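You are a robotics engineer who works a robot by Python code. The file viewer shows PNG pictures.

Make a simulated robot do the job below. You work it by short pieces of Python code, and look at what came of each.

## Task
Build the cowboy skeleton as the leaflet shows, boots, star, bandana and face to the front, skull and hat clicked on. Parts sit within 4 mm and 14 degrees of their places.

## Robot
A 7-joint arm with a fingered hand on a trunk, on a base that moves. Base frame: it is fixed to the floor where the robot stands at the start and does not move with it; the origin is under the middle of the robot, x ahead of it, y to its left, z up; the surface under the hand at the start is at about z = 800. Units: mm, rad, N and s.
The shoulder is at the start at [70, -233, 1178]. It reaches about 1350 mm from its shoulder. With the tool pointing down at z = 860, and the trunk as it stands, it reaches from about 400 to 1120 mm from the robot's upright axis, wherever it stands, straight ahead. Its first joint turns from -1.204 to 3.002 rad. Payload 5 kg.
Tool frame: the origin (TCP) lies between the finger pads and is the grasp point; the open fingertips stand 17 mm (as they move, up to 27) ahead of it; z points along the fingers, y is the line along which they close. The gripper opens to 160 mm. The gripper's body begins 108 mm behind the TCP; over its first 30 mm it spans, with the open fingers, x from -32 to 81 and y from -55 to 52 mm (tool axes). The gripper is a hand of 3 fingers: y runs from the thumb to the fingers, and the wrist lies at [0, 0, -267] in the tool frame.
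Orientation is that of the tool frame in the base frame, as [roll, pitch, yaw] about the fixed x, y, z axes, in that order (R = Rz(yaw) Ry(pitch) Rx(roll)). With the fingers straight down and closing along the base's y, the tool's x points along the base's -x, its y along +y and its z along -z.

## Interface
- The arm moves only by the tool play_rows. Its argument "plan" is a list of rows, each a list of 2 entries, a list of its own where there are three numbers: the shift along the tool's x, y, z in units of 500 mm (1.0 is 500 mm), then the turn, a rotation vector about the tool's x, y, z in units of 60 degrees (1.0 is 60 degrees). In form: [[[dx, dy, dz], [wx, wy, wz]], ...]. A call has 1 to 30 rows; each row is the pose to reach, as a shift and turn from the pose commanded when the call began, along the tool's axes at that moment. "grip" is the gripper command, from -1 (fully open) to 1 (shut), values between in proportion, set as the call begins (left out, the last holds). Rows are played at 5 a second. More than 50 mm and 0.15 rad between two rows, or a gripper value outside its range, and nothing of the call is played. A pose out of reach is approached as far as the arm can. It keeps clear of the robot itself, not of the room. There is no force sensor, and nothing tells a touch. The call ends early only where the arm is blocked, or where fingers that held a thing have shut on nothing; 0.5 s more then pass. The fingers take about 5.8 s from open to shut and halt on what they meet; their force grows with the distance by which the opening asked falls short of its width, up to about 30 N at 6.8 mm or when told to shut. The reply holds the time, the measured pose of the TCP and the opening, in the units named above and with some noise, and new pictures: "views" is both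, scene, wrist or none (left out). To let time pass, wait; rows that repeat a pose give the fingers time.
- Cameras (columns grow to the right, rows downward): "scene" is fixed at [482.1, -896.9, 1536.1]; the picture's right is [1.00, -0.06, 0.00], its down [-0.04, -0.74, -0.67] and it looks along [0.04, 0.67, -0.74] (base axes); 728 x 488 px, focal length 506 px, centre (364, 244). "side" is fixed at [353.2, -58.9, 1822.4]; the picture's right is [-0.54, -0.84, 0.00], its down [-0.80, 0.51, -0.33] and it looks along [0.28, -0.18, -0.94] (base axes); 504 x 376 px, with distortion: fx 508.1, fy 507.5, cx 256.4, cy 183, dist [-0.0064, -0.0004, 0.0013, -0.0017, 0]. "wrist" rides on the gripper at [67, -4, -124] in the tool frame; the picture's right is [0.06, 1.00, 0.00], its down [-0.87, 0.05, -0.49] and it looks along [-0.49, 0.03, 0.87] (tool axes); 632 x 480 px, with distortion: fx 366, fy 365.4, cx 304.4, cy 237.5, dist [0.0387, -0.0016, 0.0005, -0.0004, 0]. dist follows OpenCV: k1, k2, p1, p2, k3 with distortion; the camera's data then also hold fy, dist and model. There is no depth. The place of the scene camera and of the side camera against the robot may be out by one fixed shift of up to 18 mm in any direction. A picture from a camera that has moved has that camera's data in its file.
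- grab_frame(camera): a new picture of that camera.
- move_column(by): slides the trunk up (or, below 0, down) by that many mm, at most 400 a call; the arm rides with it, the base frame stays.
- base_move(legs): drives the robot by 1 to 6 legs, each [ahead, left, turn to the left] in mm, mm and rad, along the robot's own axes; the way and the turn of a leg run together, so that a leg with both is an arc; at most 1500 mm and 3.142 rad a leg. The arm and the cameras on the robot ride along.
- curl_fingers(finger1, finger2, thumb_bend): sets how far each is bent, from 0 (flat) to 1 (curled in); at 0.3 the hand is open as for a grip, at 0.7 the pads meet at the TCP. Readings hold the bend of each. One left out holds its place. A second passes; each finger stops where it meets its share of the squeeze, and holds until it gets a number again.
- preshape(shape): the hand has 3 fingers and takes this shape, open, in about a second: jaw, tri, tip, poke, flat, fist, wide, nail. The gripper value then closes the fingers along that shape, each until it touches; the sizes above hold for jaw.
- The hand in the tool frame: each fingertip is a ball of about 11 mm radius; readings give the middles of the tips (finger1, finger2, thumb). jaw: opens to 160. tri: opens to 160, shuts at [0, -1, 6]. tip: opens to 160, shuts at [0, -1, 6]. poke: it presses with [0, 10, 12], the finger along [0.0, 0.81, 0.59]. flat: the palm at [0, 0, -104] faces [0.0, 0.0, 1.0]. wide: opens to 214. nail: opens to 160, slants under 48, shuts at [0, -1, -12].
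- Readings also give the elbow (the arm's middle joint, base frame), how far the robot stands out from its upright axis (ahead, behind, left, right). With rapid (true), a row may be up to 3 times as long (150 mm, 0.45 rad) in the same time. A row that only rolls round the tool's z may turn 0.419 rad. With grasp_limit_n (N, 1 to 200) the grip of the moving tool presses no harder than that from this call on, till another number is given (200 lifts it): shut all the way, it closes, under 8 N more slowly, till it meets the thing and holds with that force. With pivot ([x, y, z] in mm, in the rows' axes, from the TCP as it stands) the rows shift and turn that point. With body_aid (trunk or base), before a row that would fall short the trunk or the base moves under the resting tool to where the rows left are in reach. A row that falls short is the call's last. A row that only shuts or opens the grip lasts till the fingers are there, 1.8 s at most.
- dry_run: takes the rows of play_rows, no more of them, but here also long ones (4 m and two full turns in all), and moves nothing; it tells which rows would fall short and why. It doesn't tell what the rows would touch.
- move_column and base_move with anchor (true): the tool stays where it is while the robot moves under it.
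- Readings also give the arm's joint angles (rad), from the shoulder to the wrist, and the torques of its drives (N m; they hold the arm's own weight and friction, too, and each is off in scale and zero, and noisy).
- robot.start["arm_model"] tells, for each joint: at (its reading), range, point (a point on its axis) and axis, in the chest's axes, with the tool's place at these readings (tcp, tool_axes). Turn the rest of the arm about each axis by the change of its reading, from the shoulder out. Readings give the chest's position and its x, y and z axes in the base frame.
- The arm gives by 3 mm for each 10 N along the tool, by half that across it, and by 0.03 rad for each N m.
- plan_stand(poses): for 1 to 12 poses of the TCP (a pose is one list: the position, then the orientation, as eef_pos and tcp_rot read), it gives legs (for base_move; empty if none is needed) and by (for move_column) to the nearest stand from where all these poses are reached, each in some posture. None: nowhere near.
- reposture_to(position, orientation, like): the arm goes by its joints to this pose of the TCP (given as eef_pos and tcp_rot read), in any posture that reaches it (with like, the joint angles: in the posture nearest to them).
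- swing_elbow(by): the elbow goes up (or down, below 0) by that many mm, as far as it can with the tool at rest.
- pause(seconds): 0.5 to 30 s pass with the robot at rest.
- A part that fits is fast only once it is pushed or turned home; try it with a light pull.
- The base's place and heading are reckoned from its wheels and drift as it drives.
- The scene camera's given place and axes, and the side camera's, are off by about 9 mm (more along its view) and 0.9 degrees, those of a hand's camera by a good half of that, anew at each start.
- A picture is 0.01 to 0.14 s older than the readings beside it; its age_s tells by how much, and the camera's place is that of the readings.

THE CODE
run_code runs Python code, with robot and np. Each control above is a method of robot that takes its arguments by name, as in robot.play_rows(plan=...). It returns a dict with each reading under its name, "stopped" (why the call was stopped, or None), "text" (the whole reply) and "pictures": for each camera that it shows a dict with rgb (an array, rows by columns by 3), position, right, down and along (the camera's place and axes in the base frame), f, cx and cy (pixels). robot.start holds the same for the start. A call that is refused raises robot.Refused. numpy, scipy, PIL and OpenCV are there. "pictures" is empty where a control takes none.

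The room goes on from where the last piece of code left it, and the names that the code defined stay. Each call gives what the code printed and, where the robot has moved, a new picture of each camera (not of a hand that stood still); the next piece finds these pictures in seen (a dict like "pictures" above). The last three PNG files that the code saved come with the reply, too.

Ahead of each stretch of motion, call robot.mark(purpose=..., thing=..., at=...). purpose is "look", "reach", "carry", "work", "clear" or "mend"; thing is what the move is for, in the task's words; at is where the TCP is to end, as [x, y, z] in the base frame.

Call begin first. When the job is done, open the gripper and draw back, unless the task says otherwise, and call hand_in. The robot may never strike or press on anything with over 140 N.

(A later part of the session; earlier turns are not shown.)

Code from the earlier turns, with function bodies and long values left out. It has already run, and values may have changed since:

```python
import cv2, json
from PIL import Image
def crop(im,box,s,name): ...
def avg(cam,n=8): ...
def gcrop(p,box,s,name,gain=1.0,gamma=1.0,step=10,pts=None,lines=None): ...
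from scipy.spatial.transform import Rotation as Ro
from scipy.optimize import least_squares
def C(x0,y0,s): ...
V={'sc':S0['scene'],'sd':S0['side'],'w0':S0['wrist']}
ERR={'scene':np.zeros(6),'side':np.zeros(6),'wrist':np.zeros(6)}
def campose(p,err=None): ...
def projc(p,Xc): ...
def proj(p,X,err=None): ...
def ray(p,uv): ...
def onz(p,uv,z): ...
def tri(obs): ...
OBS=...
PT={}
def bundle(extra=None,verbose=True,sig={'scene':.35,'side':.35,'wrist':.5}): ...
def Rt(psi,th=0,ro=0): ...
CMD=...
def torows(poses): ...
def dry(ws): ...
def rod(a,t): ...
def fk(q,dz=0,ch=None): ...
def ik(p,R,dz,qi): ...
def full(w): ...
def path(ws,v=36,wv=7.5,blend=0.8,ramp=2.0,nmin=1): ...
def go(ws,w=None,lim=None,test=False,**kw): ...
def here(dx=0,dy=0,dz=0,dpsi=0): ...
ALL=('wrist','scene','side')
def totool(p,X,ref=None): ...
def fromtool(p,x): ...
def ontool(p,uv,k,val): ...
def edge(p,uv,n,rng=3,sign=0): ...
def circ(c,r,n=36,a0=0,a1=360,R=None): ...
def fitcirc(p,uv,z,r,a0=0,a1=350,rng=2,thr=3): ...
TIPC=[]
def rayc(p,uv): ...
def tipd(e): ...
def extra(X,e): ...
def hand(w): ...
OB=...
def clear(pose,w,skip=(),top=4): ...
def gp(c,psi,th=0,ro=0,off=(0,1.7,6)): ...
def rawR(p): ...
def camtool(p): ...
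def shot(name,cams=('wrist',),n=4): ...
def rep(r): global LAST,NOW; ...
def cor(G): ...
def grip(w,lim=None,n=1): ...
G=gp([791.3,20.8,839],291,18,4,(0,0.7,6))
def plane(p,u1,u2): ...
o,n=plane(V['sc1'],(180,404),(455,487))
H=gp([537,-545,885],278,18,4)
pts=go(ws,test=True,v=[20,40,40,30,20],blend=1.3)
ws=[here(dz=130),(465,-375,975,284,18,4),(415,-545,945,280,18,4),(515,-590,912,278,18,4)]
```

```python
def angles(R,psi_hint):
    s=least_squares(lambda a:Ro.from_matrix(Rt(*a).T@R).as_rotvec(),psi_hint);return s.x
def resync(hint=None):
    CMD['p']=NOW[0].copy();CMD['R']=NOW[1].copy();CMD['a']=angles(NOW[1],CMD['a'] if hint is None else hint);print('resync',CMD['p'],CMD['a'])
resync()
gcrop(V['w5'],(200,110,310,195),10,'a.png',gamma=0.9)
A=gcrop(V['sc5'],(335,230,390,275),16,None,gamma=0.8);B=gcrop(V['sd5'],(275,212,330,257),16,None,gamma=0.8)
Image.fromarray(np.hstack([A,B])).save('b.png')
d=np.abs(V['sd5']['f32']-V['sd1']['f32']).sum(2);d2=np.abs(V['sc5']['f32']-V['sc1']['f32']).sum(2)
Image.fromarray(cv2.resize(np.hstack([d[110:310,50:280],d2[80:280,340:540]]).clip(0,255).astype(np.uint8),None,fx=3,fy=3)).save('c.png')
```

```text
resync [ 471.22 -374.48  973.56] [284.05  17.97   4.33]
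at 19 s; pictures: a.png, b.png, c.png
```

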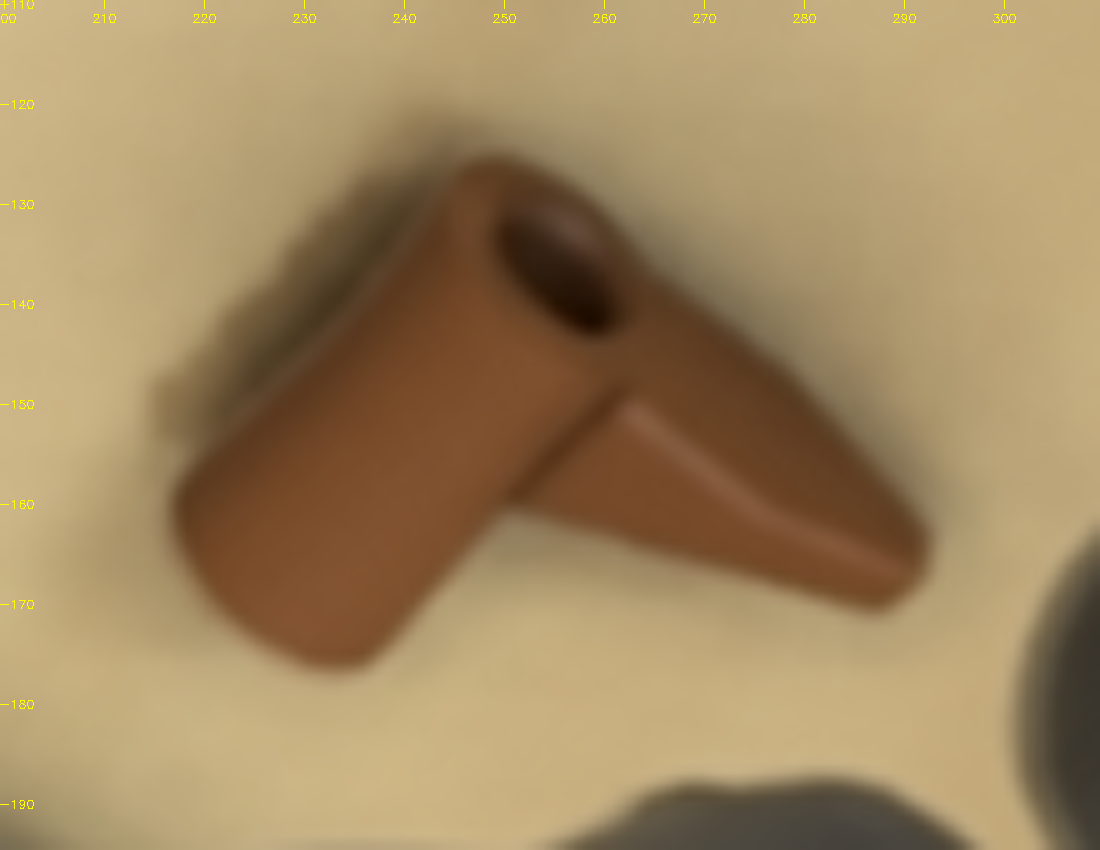

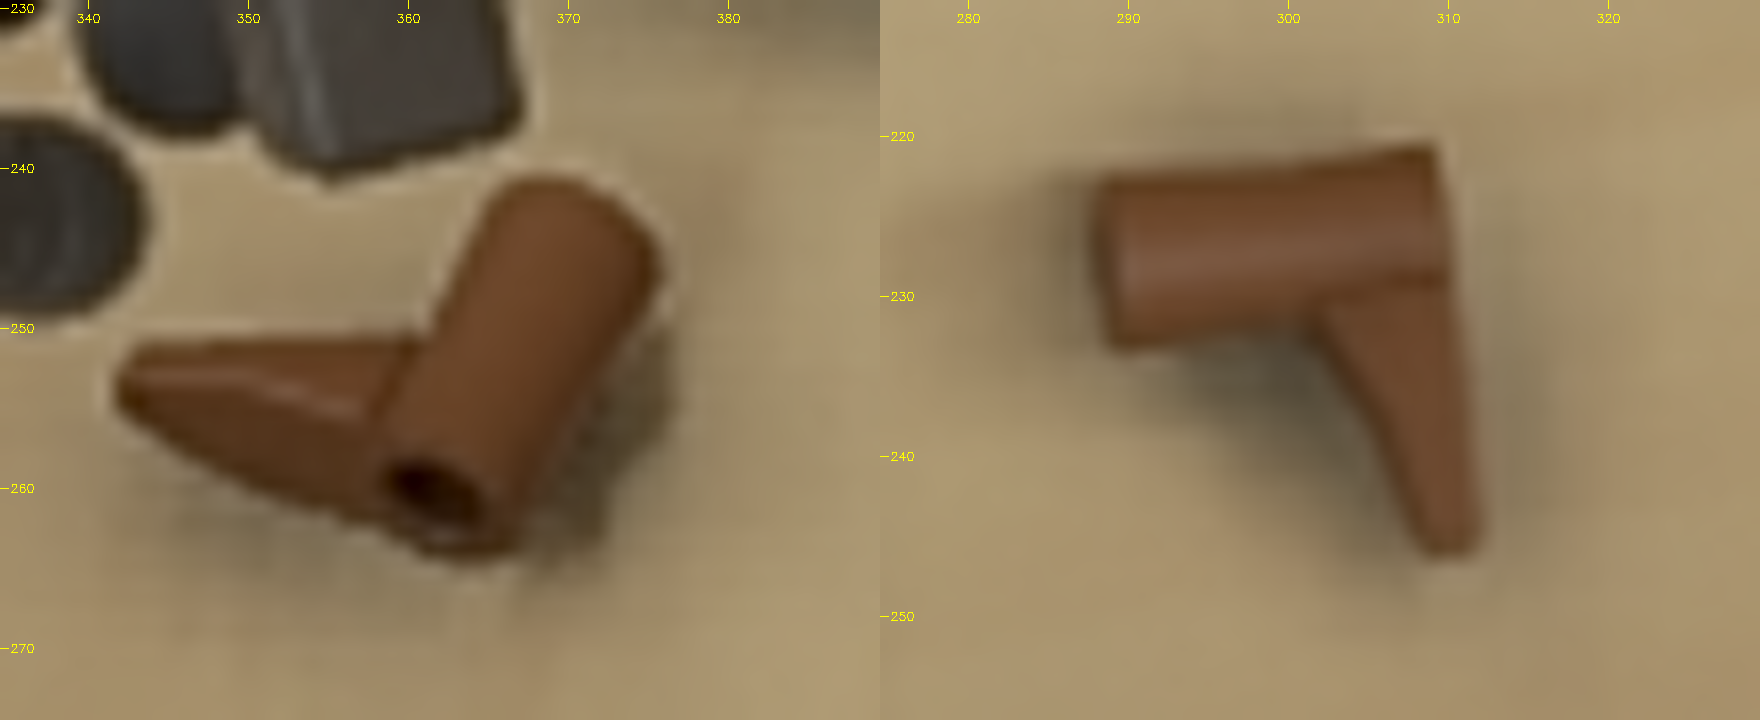

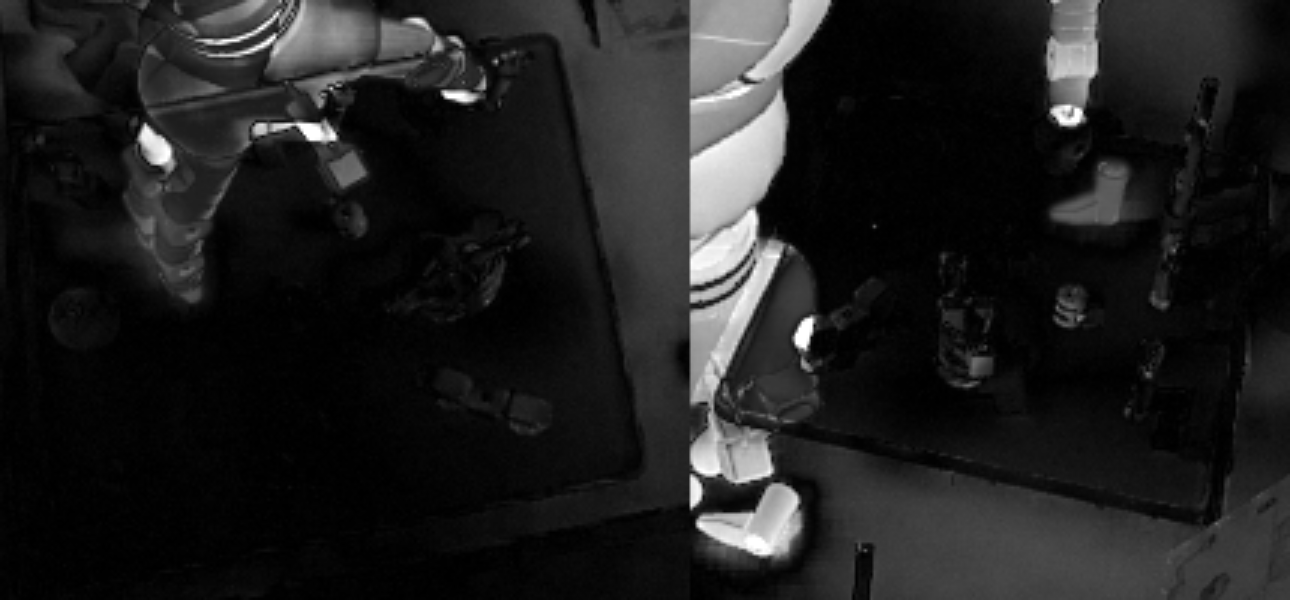

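```python
a=C(200,110,10);b=C(335,230,16);c=C(275,212,16)
OBS['lheel']={'w5':a(557,270),'sc5':b(440,502),'sd5':c(1443-880,222)}
OBS['ltoe']={'w5':a(908,577),'sc5':b(122,372),'sd5':c(1450-880,558)}
OBS['spine']['w5']=(7.5,234.5);OBS['ribM']['w5']=(56.5,220.5)
bundle(extra)
hz=PT['lheel'][2]
top=onz(V['sd5'],c(1108-880,266),hz+1);print('top',top,top-PT['lheel'],PT['ltoe']-PT['lheel'])
az=lambda v:np.degrees(np.arctan2(v[1],v[0]))
print(az(top-PT['lheel']),az(PT['ltoe']-PT['lheel']))
A=gcrop(V['sc5'],(280,120,400,260),6,None,gamma=0.6);B=gcrop(V['sd5'],(335,90,455,230),6,None,gamma=0.6)
Image.fromarray(np.hstack([A,B])).save('b.png')
c2=C(30,80,7)
for q in((172,316),(230,291),(232,440),(215,362)): print([ontool(V['sd2'],c2(*q),0,x) for x in(-40,-50)])
```

```text
scene [-4.19 10.77  1.31] [-0.05 -0.    0.17] sd [2.93 3.91 2.71] [0.22 0.17 0.14]
side [13.79  1.03  6.63] [-0.13 -0.25  0.01] sd [4.55 4.71 2.05] [0.26 0.25 0.12]
wrist [ 0.06  1.88 -8.3 ] [-0.54 -0.17  0.02] sd [0.43 0.54 0.73] [0.1  0.07 0.09]
ribC [ 658.   -136.72  862.59] sd [0.38 0.42 1.27] {'w0': 0.0, 'sd': 0.1, 'sc': 0.1}
ribM [ 660.53 -182.71  862.16] sd [0.3  0.39 1.02] {'w0': 0.2, 'sd': 0.1, 'sc': 0.3, 'w5': 0.5}
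ribP [655.41 -90.85 862.25] sd [0.37 0.46 1.04] {'w0': 0.2, 'sd': 0.1, 'sc': 0.3}
spine [741.99 -96.29 832.14] sd [0.46 0.49 1.23] {'w0': 0.3, 'sd': 0.4, 'sc': 0.3, 'w5': 0.7}
boot1 [693.84 -44.23 850.35] sd [0.35 0.3  0.77] {'w0': 0.4, 'sd': 0.1, 'sc': 0.1, 'w2': 1.1, 'w3': 0.3}
boot2 [792.1   20.   850.37] sd [0.33 0.34 0.78] {'w0': 0.4, 'sc': 0.3, 'w2': 0.8, 'sd': 0.4, 'w3': 0.9}
band [667.13 119.17 821.32] sd [0.58 0.94 1.64] {'w0': 0.1, 'sd': 0.0, 'sc': 0.2}
bandtip [648.18 153.42 809.92] sd [0.6  1.07 1.71] {'w0': 0.1, 'sd': 0.2, 'sc': 0.1}
skullpeg [768.95  85.48 862.37] sd [0.38 0.52 0.84] {'w0': 0.5, 'sd': 0.4, 'w2': 1.3, 'sc': 0.6, 'w3': 1.4}
pelv [ 579.6  -112.71  834.94] sd [0.63 0.83 1.46] {'sd': 0.2, 'sc': 0.3}
toe1 [735.53 -32.48 810.69] sd [0.62 0.6  1.48] {'w0': 0.4, 'sd': 0.3, 'sc': 0.1}
toe2 [750.93  20.51 811.97] sd [0.69 0.71 1.57] {'w0': 0.3, 'sd': 0.3, 'sc': 0.2}
armA [ 772.74 -182.54  861.74] sd [0.58 0.46 1.34] {'w0': 0.6, 'sd': 0.7, 'sc': 0.1}
leg2 [860.46  46.93 908.28] sd [0.93 0.72 1.37] {'w0': 0.2, 'sd': 0.1, 'sc': 0.1}
rodtop [ 539.91 -518.15 1065.79] sd [1.15 1.07 2.18] {'sd': 0.0, 'sc': 0.0}
pl_pp [ 616.65 -449.59  820.91] sd [0.78 0.97 1.88] {'sd': 0.4, 'sc': 0.3}
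pl_mp [ 501.47 -422.15  820.8 ] sd [0.73 0.97 1.87] {'sd': 0.3, 'sc': 0.3}
pl_mm [ 464.67 -585.    820.89] sd [0.91 1.13 1.88] {'sd': 0.3, 'sc': 0.2}
pegM [ 535.04 -542.03  833.53] sd [0.85 1.07 2.16] {'sd': 0.1, 'sc': 0.1}
leg1 [839.56  -8.85 908.06] sd [0.42 0.47 0.8 ] {'w2': 1.8, 'w0': 0.4, 'w3': 0.7}
armB [813.54 -75.52 862.26] sd [0.72 0.5  1.38] {'w0': 0.2, 'sd': 0.1, 'sc': 0.1}
lheel [ 508.06 -297.62  813.49] sd [0.41 0.84 1.51] {'w5': 0.4, 'sc5': 0.5, 'sd5': 0.1}
ltoe [ 472.1  -274.63  810.82] sd [0.44 0.88 1.45] {'w5': 0.1, 'sc5': 0.1, 'sd5': 0.0}
top [ 525.9  -258.54  814.49] [17.83 39.08  1.  ] [-35.96  23.    -2.66]
65.4750460278484 147.40261061475343
[array([ -40.  ,  -21.71, -139.08]), array([ -50.  ,   -2.35, -167.34])]
[array([ -40.  ,    6.5 , -175.16]), array([ -50.  ,   24.71, -201.95])]
[array([-40.  , -12.57, -98.15]), array([ -50.  ,    6.42, -128.06])]
[array([ -40.  ,   -9.14, -133.31]), array([ -50. ,    9.7, -161.8])]
at 19 s; pictures: b.png
```

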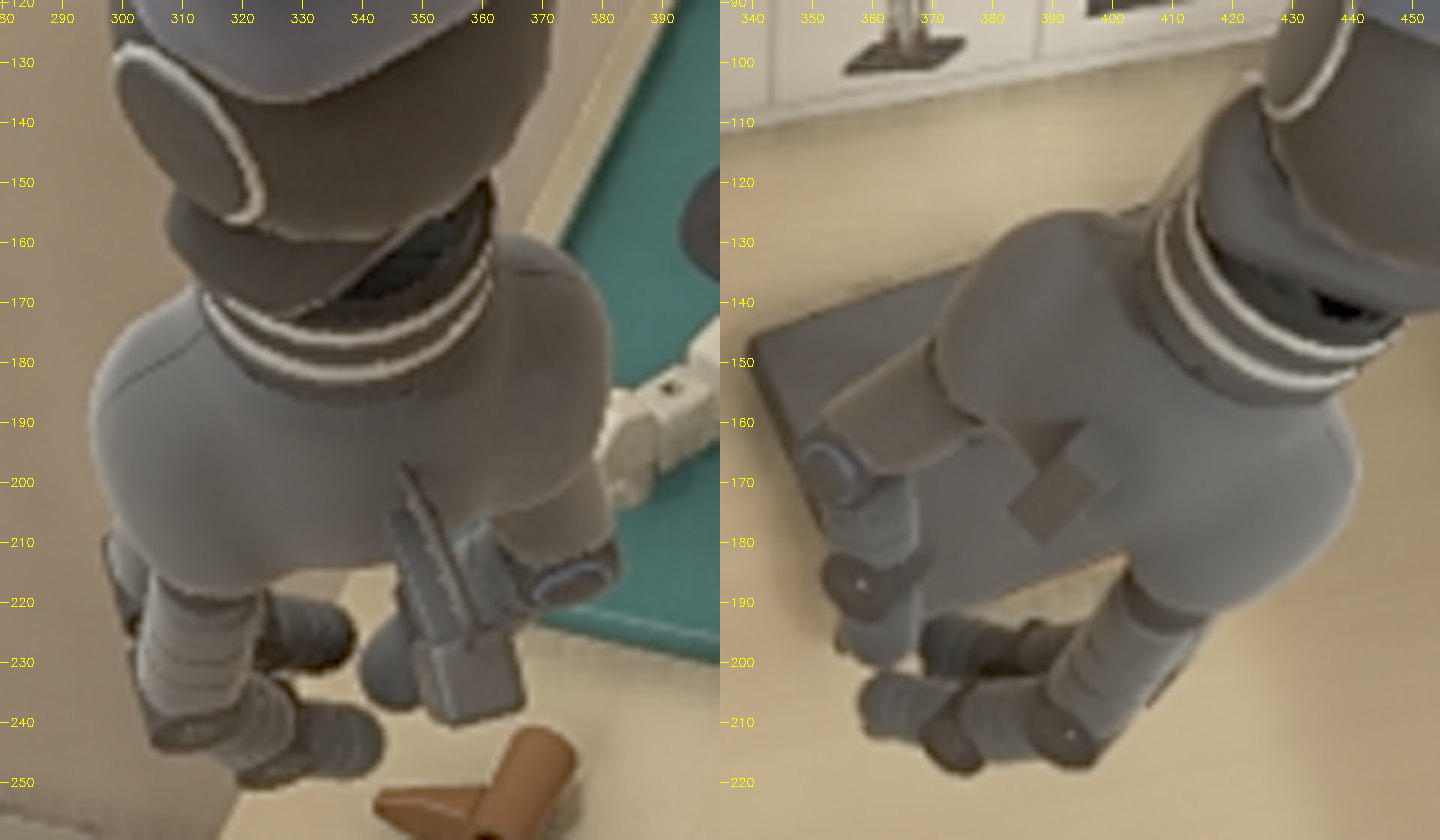

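```python
Rz=lambda d:Ro.from_euler('z',d,degrees=True).as_matrix()
uvec=lambda d:np.array([np.cos(np.radians(d)),np.sin(np.radians(d)),0])
def pinch(c,psi,th,f=-1,gam=20):
    R=Rt(psi,th)@Rz(f*gam);return np.r_[np.array(c)-R@np.array([7.5*f,-0.3,5.5]),angles(R,[psi,th,0])]
OB['rod']=([540,-518,820],[540,-518,1063],4.5);OB['post']=([540,-518,820],[540,-518,922],6.5)
OB['pelvis']=([557,-140,830],[602,-85,830],18);OB['rib2']=([658,-136,820],[658,-136,840],33)
heel=PT['lheel'].copy();AX=65.5
cpt=heel+35*uvec(AX)+[0,0,.7]
for th in(-45,-52):
    G=pinch(cpt,AX+180,th);print(G,clear(G,34))
    X,r,nm=hand(34);X=G[:3]+X@Rt(*G[3:]).T;lo=X[:,2]-r
    print({n:round(min(l for l,m in zip(lo,nm) if m==n),1) for n in set(nm)})
    go([G+[0,0,60,0,0,0],G,pinch(heel+[0,0,25],AX+180,th+90)],test=True)
    print(ik(G[:3],Rt(*G[3:]),330,np.array(LAST['joint angles'])))
```

```text
[ 524.17 -267.78  823.13  272.74  -41.64  -18.88] [(25.6, 'pelvis', 'box'), (45.4, 'rib2', 'palm'), (47.2, 'rib', 'tp'), (137.5, 'boot1', 'cuff')]
{'palm': np.float64(879.3), 'cam': np.float64(934.4), 'td': np.float64(801.0), 'f15d': np.float64(824.4), 'f-15m': np.float64(821.6), 'f-15p': np.float64(851.2), 'f15p': np.float64(871.1), 'f15m': np.float64(841.6), 'f-15d': np.float64(804.5), 'cuff': np.float64(889.2), 'wrist': np.float64(966.9), 'tp': np.float64(830.0), 'box': np.float64(871.7), 'tm': np.float64(811.7)}
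25 rows: every row is in reach
(array([ 1.5 ,  0.11, -2.55,  1.68, -1.32,  0.14,  0.04]), np.float64(0.03736643432418602))
[ 524.63 -266.78  823.21  276.09  -47.77  -23.64] [(10.0, 'pelvis', 'box'), (29.7, 'rib2', 'palm'), (36.2, 'rib', 'palm'), (111.8, 'boot1', 'wrist')]
{'palm': np.float64(866.2), 'cam': np.float64(924.2), 'td': np.float64(800.8), 'f15d': np.float64(826.9), 'f-15m': np.float64(820.4), 'f-15p': np.float64(846.8), 'f15p': np.float64(869.0), 'f15m': np.float64(842.6), 'f-15d': np.float64(804.7), 'cuff': np.float64(875.6), 'wrist': np.float64(942.6), 'tp': np.float64(823.3), 'box': np.float64(856.9), 'tm': np.float64(809.2)}
26 rows: every row is in reach
(array([ 1.45,  0.04, -2.57,  1.58, -1.41,  0.22,  0.  ]), np.float64(0.0569759014520685))
at 19 s; pictures: scene, wrist, side
```

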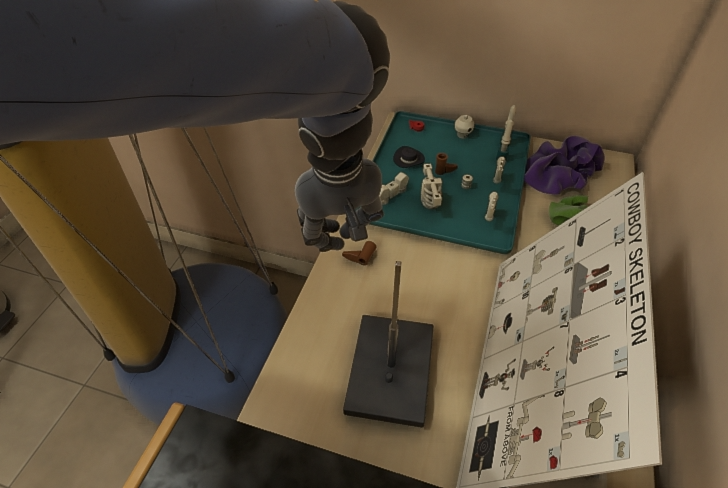

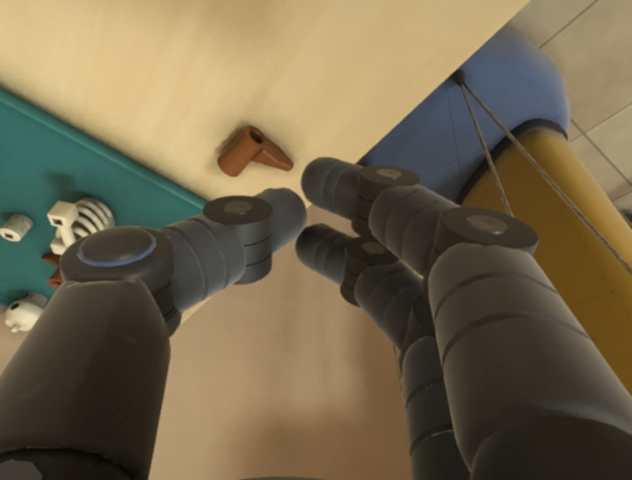

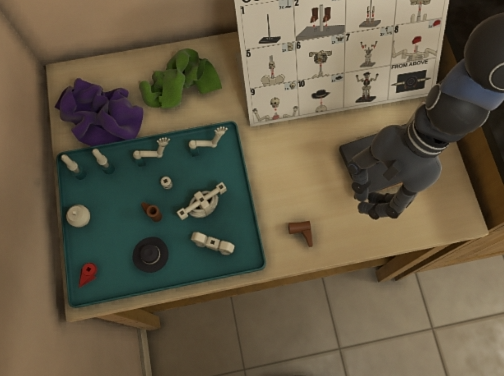

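```python
TH=-46
G=pinch(cpt,AX+180,TH)
robot.mark(purpose='mend',thing='fallen boot',at=list(G[:3]))
ws=[G+[0,0,28,0,0,0]]
print([clear(p,28,top=1) for p in path(ws,v=25,wv=5)])
go(ws,w=29,v=25,wv=5)
shot('6',ALL)
gcrop(V['w6'],(180,100,440,330),5,'a.png',gamma=0.8,pts=proj(V['w6'],[heel,top,PT['ltoe']]+list(fromtool(V['w6'],V['w6']['tips']))))
```

```text
[[(40.9, 'rod', 'cam')], [(47.0, 'rod', 'cam')], [(57.8, 'rod', 'cam')], [(70.9, 'rod', 'cam')], [(85.8, 'rod', 'cam')], [(101.9, 'rod', 'cam')], [(119.1, 'rod', 'cam')], [(136.8, 'rod', 'cam')], [(142.2, 'rib', 'tm')], [(127.1, 'rib', 'tm')], [(112.5, 'rib', 'tm')], [(98.3, 'rib', 'tm')], [(84.7, 'rib', 'tm')], [(70.8, 'pelvis', 'box')], [(55.6, 'pelvis', 'box')], [(50.8, 'pelvis', 'box')]]
t 23.3 stop None tcp [ 525.58 -266.71  849.79] d [ 1.34  0.93 -1.36] drot [ 0.2  -0.05 -0.08] w 29.1 meas-cam [-1.08 -1.09  0.11]
  tips [[15.0, 25.4, 7.2], [-14.7, 25.1, 6.3], [0.3, -26.4, 5.2]] q [1.527, 0.113, -2.531, 1.726, -1.349, 0.159, 0.061] tq [52.77, 1.17, 9.1, 2.84, -2.43, 0.38, -0.14] chest [7.0, -3.2, 1511.4]
at 23 s; pictures: scene, wrist, side, a.png
```

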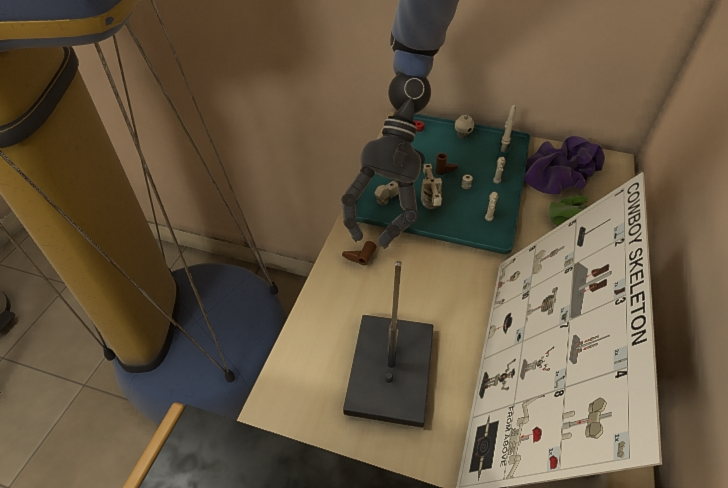

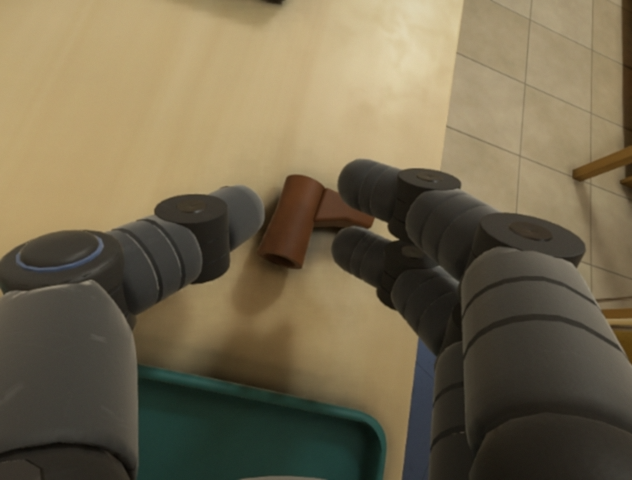

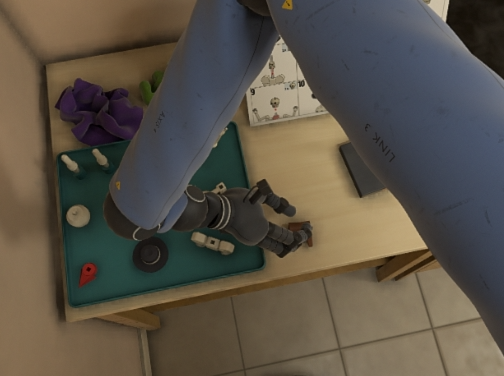

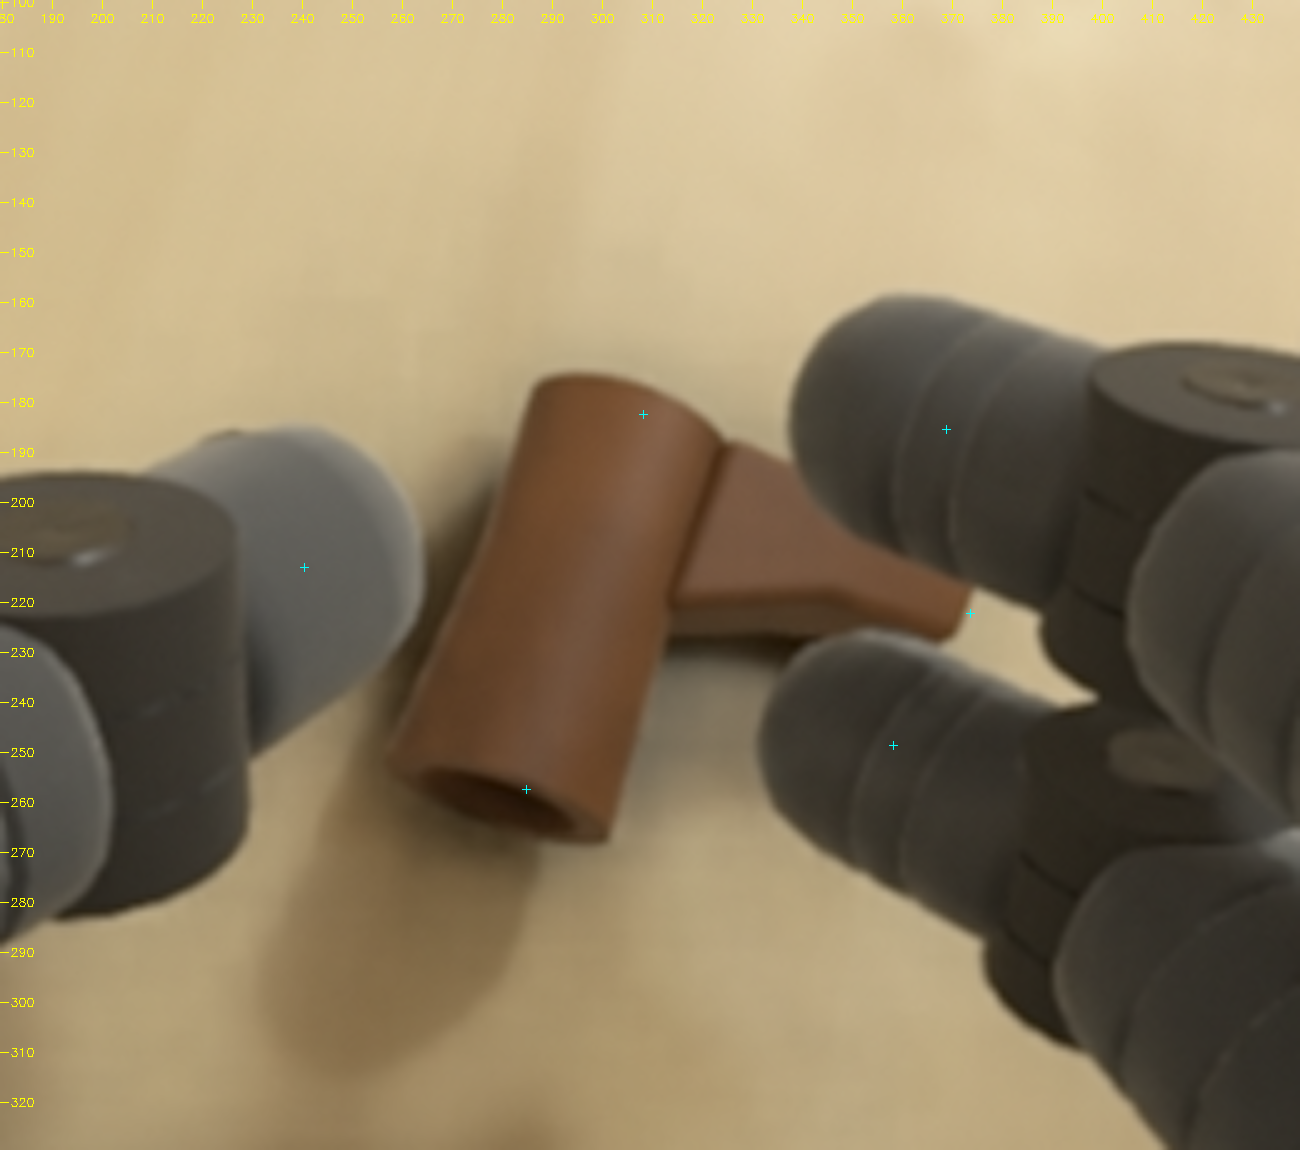

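```python
def campose(p,err=None,dv=None):
    e=(err or ERR)[p['cam']]
    if '_R' not in p:p['_R']=rawR(p)
    R=p['_R'];pos=np.array(p['position'])+R@e[:3];R=R@Ro.from_rotvec(e[3:]).as_matrix()
    if dv is not None:
        D=Ro.from_rotvec(dv[3:]).as_matrix();pos=p['tcp']+dv[:3]+D@(pos-p['tcp']);R=D@R
    return pos,R
V['w0']['tcp'],V['w0']['Rm']=camtool(V['w0']);V['w0']['tips']=np.array(robot.start['fingertips'])
def addtips(v,a,L):
    for k,l in enumerate(L):
        c0=proj(V[v],fromtool(V[v],V[v]['tips'][k]))
        for q in l:
            u=np.array(a(*q));TIPC.append((v,k,edge(V[v],u,u-c0,2)[0]))
a=C(180,100,5)
addtips('w6',a,[[(790,420),(803,360),(845,315),(890,296),(802,478),(830,515)],[(757,745),(770,690),(805,650),(850,630),(770,795),(800,830)],[(424,560),(412,500),(372,448),(310,426),(412,620),(382,665)]])
OBS['ltop']={'w6':a(499,797),'sd5':c(1108-880,266),'w5':C(200,110,10)(277,570)}
OBS['lheel']['w6']=a(625,418);OBS['ltoe']['w6']=a(967,605)
def bundle(extra=None,verbose=True,sig={'scene':.35,'side':.35,'wrist':.5},sv=(.7,.0025),show=None):
    global DV
    names=[n for n in OBS if len(OBS[n])>1];byv={}
    for i,n in enumerate(names):
        for v,uv in OBS[n].items(): byv.setdefault(v,[]).append((i,uv))
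    wv=[v for v in byv if V[v]['cam']=='wrist'];N=len(names)
    x0=np.concatenate([ERR['scene'],ERR['side'],ERR['wrist']]+[tri(OBS[n]) for n in names]+[np.zeros(6*len(wv))])
    TK=sorted(set((v,k) for v,k,_ in TIPC));TR={t:np.array([rayc(V[v],uv) for v,k,uv in TIPC if (v,k)==t]) for t in TK}
    def f(x):
        e={'scene':x[:6],'side':x[6:12],'wrist':x[12:18]};X=x[18:18+3*N].reshape(-1,3);D=x[18+3*N:].reshape(-1,6)
        r=[x[:3]/12,x[3:6]/.012,x[6:9]/12,x[9:12]/.012,x[12:15]/[3,3,4.5],x[15:18]/.006,(D[:,:3]/sv[0]).ravel(),(D[:,3:]/sv[1]).ravel()]
        if extra: r.append(extra(dict(zip(names,X)),e))
        for (v,k) in TK:
            pos,R=campose(V[v],e);Xc=(fromtool(V[v],V[v]['tips'][k])-pos)@R
            r.append((np.linalg.norm(np.cross(Xc,TR[(v,k)]),axis=1)-11)/1.2)
        for v,l in byv.items():
            pos,R=campose(V[v],e,D[wv.index(v)] if v in wv else None)
            d=((projc(V[v],(X[[i for i,_ in l]]-pos)@R)-np.array([u for _,u in l]))/sig[V[v]['cam']]).ravel()
            r.append(np.sign(d)*np.sqrt(2*4*(np.sqrt(1+d*d/4)-1)))
        return np.concatenate(r)
    s=least_squares(f,x0,x_scale='jac',max_nfev=25);x=s.x
    ERR.update({'scene':x[:6],'side':x[6:12],'wrist':x[12:18]});DV=dict(zip(wv,x[18+3*N:].reshape(-1,6)))
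    sd=np.sqrt(np.diag(np.linalg.inv(s.jac.T@s.jac)));print('cost',round(s.cost,1))
    for j,k in enumerate(('scene','side','wrist')): print(k,ERR[k][:3],np.degrees(ERR[k][3:]),'sd',sd[6*j:6*j+3],np.degrees(sd[6*j+3:6*j+6]))
    for v in (wv if verbose else wv[-2:]): print(v,DV[v][:3],np.degrees(DV[v][3:]),'meas-cam',V[v].get('mtcp',V[v]['tcp'])-V[v]['tcp'],'cmd-cam',V[v].get('cp',V[v]['tcp'])-V[v]['tcp'])
    for i,n in enumerate(names):
        PT[n]=x[18+3*i:21+3*i]
        if (verbose and show is None) or (show and n in show):
            def rs(v,uv):
                pos,R=campose(V[v],None,DV.get(v));return round(float(np.linalg.norm(projc(V[v],(PT[n]-pos)@R)-uv)),1)
            print(n,PT[n],'sd',sd[18+3*i:21+3*i],{v:rs(v,uv) for v,uv in OBS[n].items()})
def extra(X,e):
    return np.r_[(X['ribM'][2]-X['ribP'][2])/.3,(X['boot1'][2]-X['boot2'][2])/.2,(X['pl_pp'][2]-X['pl_mm'][2])/.3,(X['pl_mp'][2]-X['pl_mm'][2])/.3,(X['ltop'][2]-X['lheel'][2]-1)/.5]
bundle(extra);print(tipd(ERR))
```

```text
cost 29.4
scene [-0.3   7.3   3.09] [-0.23 -0.2   0.09] sd [3.37 3.98 2.94] [0.22 0.2  0.15]
side [11.95  0.17  9.28] [-0.18 -0.2  -0.22] sd [4.66 4.84 2.16] [0.27 0.25 0.14]
wrist [ 0.97  2.9  -6.69] [-0.26 -0.25 -0.21] sd [0.45 0.54 0.92] [0.17 0.14 0.13]
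w0 [-0.09  0.41  0.07] [0.04 0.03 0.01] meas-cam [0. 0. 0.] cmd-cam [0. 0. 0.]
w5 [ 0.47 -0.    0.33] [ 0.05 -0.1   0.  ] meas-cam [-1.49 -1.54  1.16] cmd-cam [  42.21 -215.84  -61.44]
w2 [-0.53 -0.02  0.07] [0.02 0.   0.07] meas-cam [-1.04 -0.49 -0.  ] cmd-cam [ 0.04 -1.96 -1.87]
w3 [ 0.63 -0.33 -0.25] [ 0.    0.04 -0.09] meas-cam [ 1.43 -1.65 -0.78] cmd-cam [ 1.22 -2.58 -1.71]
w6 [-0.47 -0.01 -0.16] [-0.   -0.01 -0.01] meas-cam [-1.08 -1.09  0.11] cmd-cam [-1.34 -0.93  1.36]
ribC [ 657.98 -136.15  862.3 ] sd [0.57 0.62 1.32] {'w0': 0.1, 'sd': 0.1, 'sc': 0.2}
ribM [ 660.59 -181.94  862.27] sd [0.53 0.64 1.09] {'w0': 0.2, 'sd': 0.1, 'sc': 0.2, 'w5': 0.3}
ribP [655.19 -90.43 862.31] sd [0.57 0.62 1.1 ] {'w0': 0.2, 'sd': 0.1, 'sc': 0.2}
spine [741.46 -95.78 832.69] sd [0.66 0.71 1.39] {'w0': 0.1, 'sd': 0.2, 'sc': 0.0, 'w5': 0.1}
boot1 [693.49 -43.63 849.11] sd [0.59 0.58 1.03] {'w0': 0.4, 'sd': 0.2, 'sc': 0.2, 'w2': 0.1, 'w3': 0.2}
boot2 [791.37  20.73 849.13] sd [0.54 0.74 1.05] {'w0': 0.3, 'sc': 0.3, 'w2': 0.1, 'sd': 0.4, 'w3': 0.3}
band [666.17 119.13 820.39] sd [0.87 1.15 1.76] {'w0': 0.1, 'sd': 0.0, 'sc': 0.2}
bandtip [647.1  153.23 808.97] sd [0.93 1.27 1.83] {'w0': 0.1, 'sd': 0.2, 'sc': 0.1}
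skullpeg [768.12  86.04 860.99] sd [0.62 0.91 1.16] {'w0': 0.4, 'sd': 0.4, 'w2': 0.4, 'sc': 0.5, 'w3': 0.5}
pelv [ 579.6  -112.54  834.79] sd [0.77 0.88 1.46] {'sd': 0.2, 'sc': 0.3}
toe1 [734.81 -32.05 810.07] sd [0.77 0.82 1.61] {'w0': 0.4, 'sd': 0.3, 'sc': 0.1}
toe2 [750.01  20.87 811.15] sd [0.86 0.94 1.72] {'w0': 0.3, 'sd': 0.3, 'sc': 0.2}
armA [ 772.55 -181.47  861.35] sd [0.74 0.74 1.45] {'w0': 0.5, 'sd': 0.8, 'sc': 0.1}
leg2 [859.38  47.69 906.95] sd [1.05 1.05 1.56] {'w0': 0.1, 'sd': 0.1, 'sc': 0.0}
rodtop [ 541.77 -516.43 1066.28] sd [1.37 1.34 1.91] {'sd': 0.0, 'sc': 0.0}
pl_pp [ 617.7  -448.45  821.56] sd [0.97 1.1  1.69] {'sd': 0.4, 'sc': 0.3}
pl_mp [ 502.67 -421.44  821.46] sd [0.93 1.08 1.68] {'sd': 0.3, 'sc': 0.3}
pl_mm [ 466.49 -583.98  821.56] sd [1.18 1.39 1.69] {'sd': 0.3, 'sc': 0.2}
pegM [ 536.62 -540.86  834.22] sd [1.09 1.28 1.97] {'sd': 0.1, 'sc': 0.1}
leg1 [838.76  -8.03 907.29] sd [0.59 0.86 1.09] {'w2': 0.1, 'w0': 0.8, 'w3': 0.2}
armB [812.86 -74.62 861.52] sd [0.85 0.79 1.53] {'w0': 0.2, 'sd': 0.1, 'sc': 0.1}
lheel [ 508.89 -297.05  813.03] sd [0.61 0.68 1.06] {'w5': 0.7, 'sc5': 0.3, 'sd5': 0.3, 'w6': 0.2}
ltoe [ 472.54 -275.14  812.15] sd [0.67 0.69 1.08] {'w5': 0.6, 'sc5': 0.1, 'sd5': 0.5, 'w6': 0.4}
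ltop [ 527.22 -257.9   813.97] sd [0.57 0.63 1.1 ] {'w6': 0.2, 'sd5': 0.4, 'w5': 0.1}
[10.58 10.59 10.66 10.44 10.38 10.17 11.61 11.6  11.38 10.65 11.27 10.47 10.97 11.25 11.37 11.84 11.07 11.39 10.53 10.92 11.03 10.02  9.57 11.04 10.68 10.49
 10.85 11.21 11.4  11.3  11.64 11.32 11.54 12.23 12.08 11.58 10.93 11.84 11.26 11.5  11.17 11.31 10.5  11.37 11.03 10.69 10.19 10.56 10.91 11.09 11.46]
at 23 s; pictures: none, as the robot has not moved
```

```python
heel=PT['lheel'].copy();AX=az(PT['ltop']-heel);cpt=heel+35*uvec(AX)+[0,0,.7]
G=pinch(cpt,AX+180,TH)
g=cor(G);g[:3]-=DV['w6'][:3]
go([g],v=9)
shot('7')
grip(14,4)
shot('8',ALL)
A=gcrop(V['w7'],(200,120,420,330),4,None,gamma=0.8,pts=proj(V['w7'],[heel,PT['ltop'],PT['ltoe']]))
B=gcrop(V['w8'],(200,120,420,330),4,None,gamma=0.8,pts=proj(V['w8'],[heel,PT['ltop'],PT['ltoe']]))
Image.fromarray(np.hstack([A,B])).save('a.png')
gcrop(V['sc8'],(325,200,415,280),10,'b.png',gamma=0.7)
print(fromtool(V['w8'],V['w8']['tips']))
```

```text
t 24.5 stop None tcp [ 525.79 -268.39  825.52] d [ 1.29 -0.24  1.3 ] drot [ 0.14 -0.06 -0.1 ] w 29.2 meas-cam [-2.09 -1.81 -1.22]
  tips [[15.0, 25.4, 7.2], [-14.7, 25.1, 6.3], [-0.2, -25.8, 3.9]] q [1.485, 0.106, -2.539, 1.674, -1.34, 0.15, 0.049] tq [50.44, -0.98, 9.46, 3.37, -0.81, 0.11, -0.14] chest [6.9, -3.2, 1511.6]
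t 25.3 stop None tcp [ 525.01 -267.81  823.35] d [ 0.52  0.34 -0.86] drot [ 0.2  -0.1  -0.02] w 16.0 meas-cam [-1.21 -1.49  0.95]
  tips [[15.1, 16.6, 6.1], [-14.9, 19.2, 6.7], [0.0, -19.1, 5.0]] q [1.485, 0.106, -2.538, 1.674, -1.34, 0.15, 0.051] tq [53.78, 0.84, 8.53, 3.59, -2.5, 0.46, -0.06] chest [7.1, -3.2, 1511.3]
[[ 507.83 -279.89  833.34]
 [ 504.22 -257.65  813.35]
 [ 541.68 -274.54  815.19]]
at 25 s; pictures: scene, wrist, side, a.png, b.png
```

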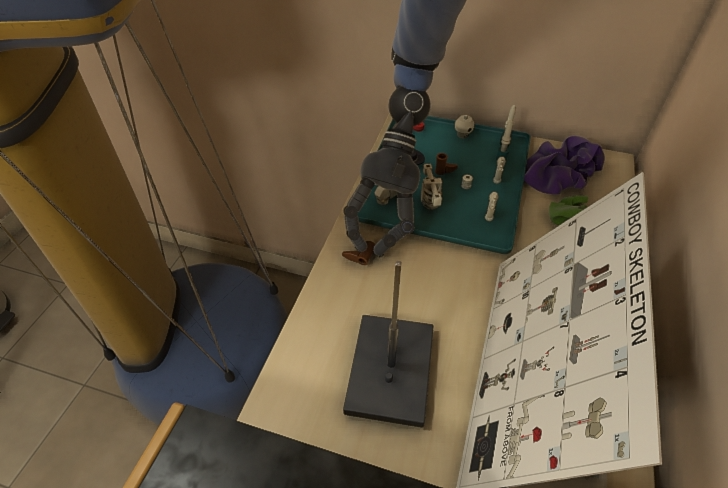

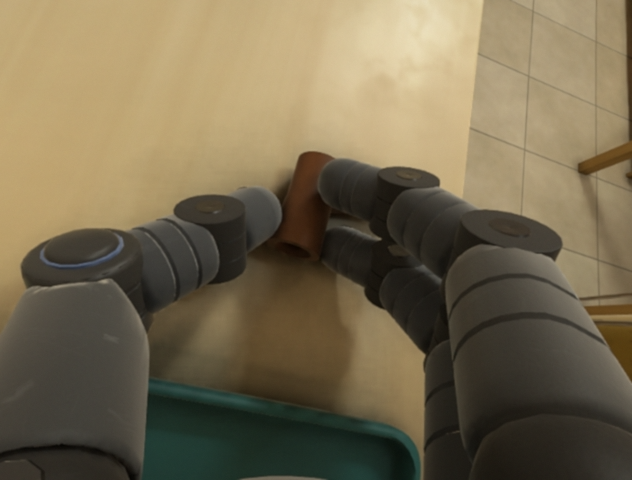

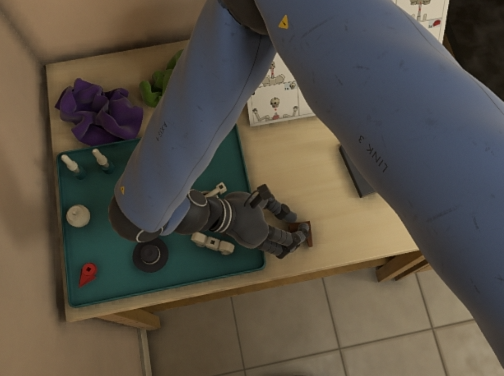

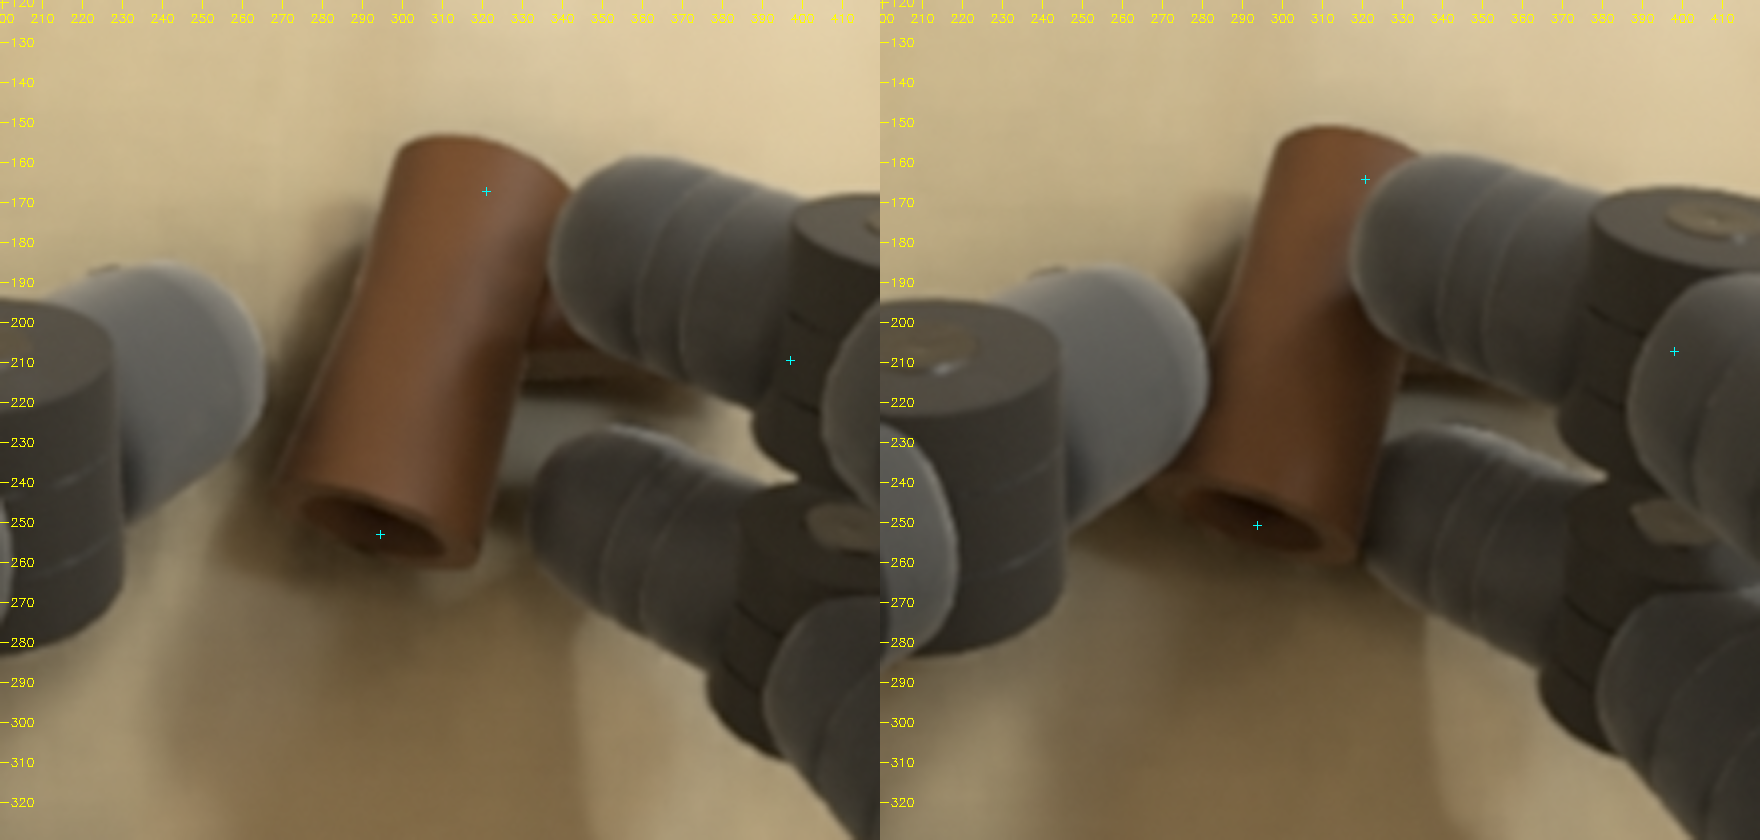

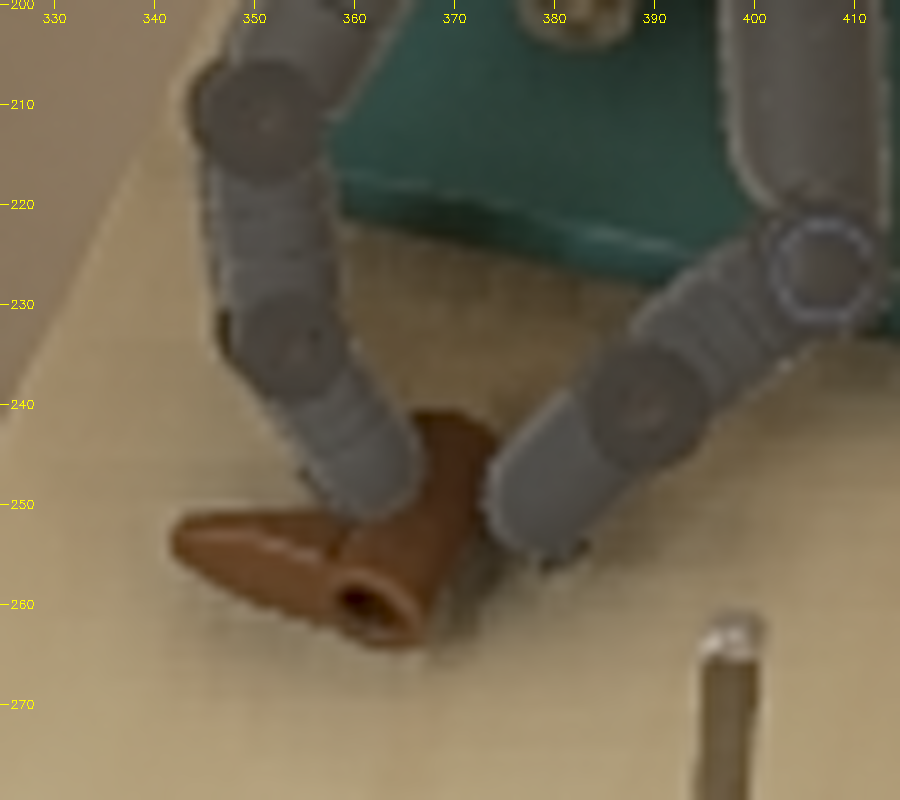

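```python
E=heel-[0,0,10.5];ws=[];hint=CMD['a'].copy()
for t in np.linspace(0,1,10)[1:]:
    Q=Ro.from_rotvec(uvec(AX-90)*np.radians(88.5*t)).as_matrix()
    hint=angles(Q@CMD['R'],hint);ws.append(np.r_[E+Q@(CMD['p']-E)+[0,0,1.5*min(1,3*t)],hint])
print(ws[-1],clear(ws[-1],30))
go(ws,test=True,wv=7,blend=0)
robot.mark(purpose='mend',thing='fallen boot',at=list(ws[-1][:3]))
go(ws,wv=7,blend=0)
shot('9',ALL,2)
gcrop(V['w9'],(200,100,440,310),5,'a.png',gamma=0.8)
A=gcrop(V['sc9'],(320,215,400,295),10,None,gamma=0.7);B=gcrop(V['sd9'],(280,190,360,270),10,None,gamma=0.7)
Image.fromarray(np.hstack([A,B])).save('b.png')
```

```text
[ 501.77 -316.7   837.37  271.19   39.41   17.4 ] [(69.9, 'rod', 'wrist'), (70.7, 'post', 'cam'), (146.5, 'pelvis', 'f-15d'), (166.8, 'rib', 'td')]
16 rows: every row is in reach
t 29.0 stop None tcp [ 500.43 -318.78  837.89] d [-1.34 -2.07  0.52] drot [0.11 0.07 0.  ] w 15.1 meas-cam [1.57 1.68 0.21]
  tips [[16.1, 14.3, 5.8], [-14.9, 19.2, 6.7], [0.0, -19.1, 5.0]] q [1.162, 1.302, -2.154, 2.023, -0.087, 0.002, -1.103] tq [23.41, 15.93, 11.94, 9.69, 1.72, 0.93, -0.08] chest [5.1, -8.7, 1510.7]
at 29 s; pictures: scene, wrist, side, a.png, b.png
```

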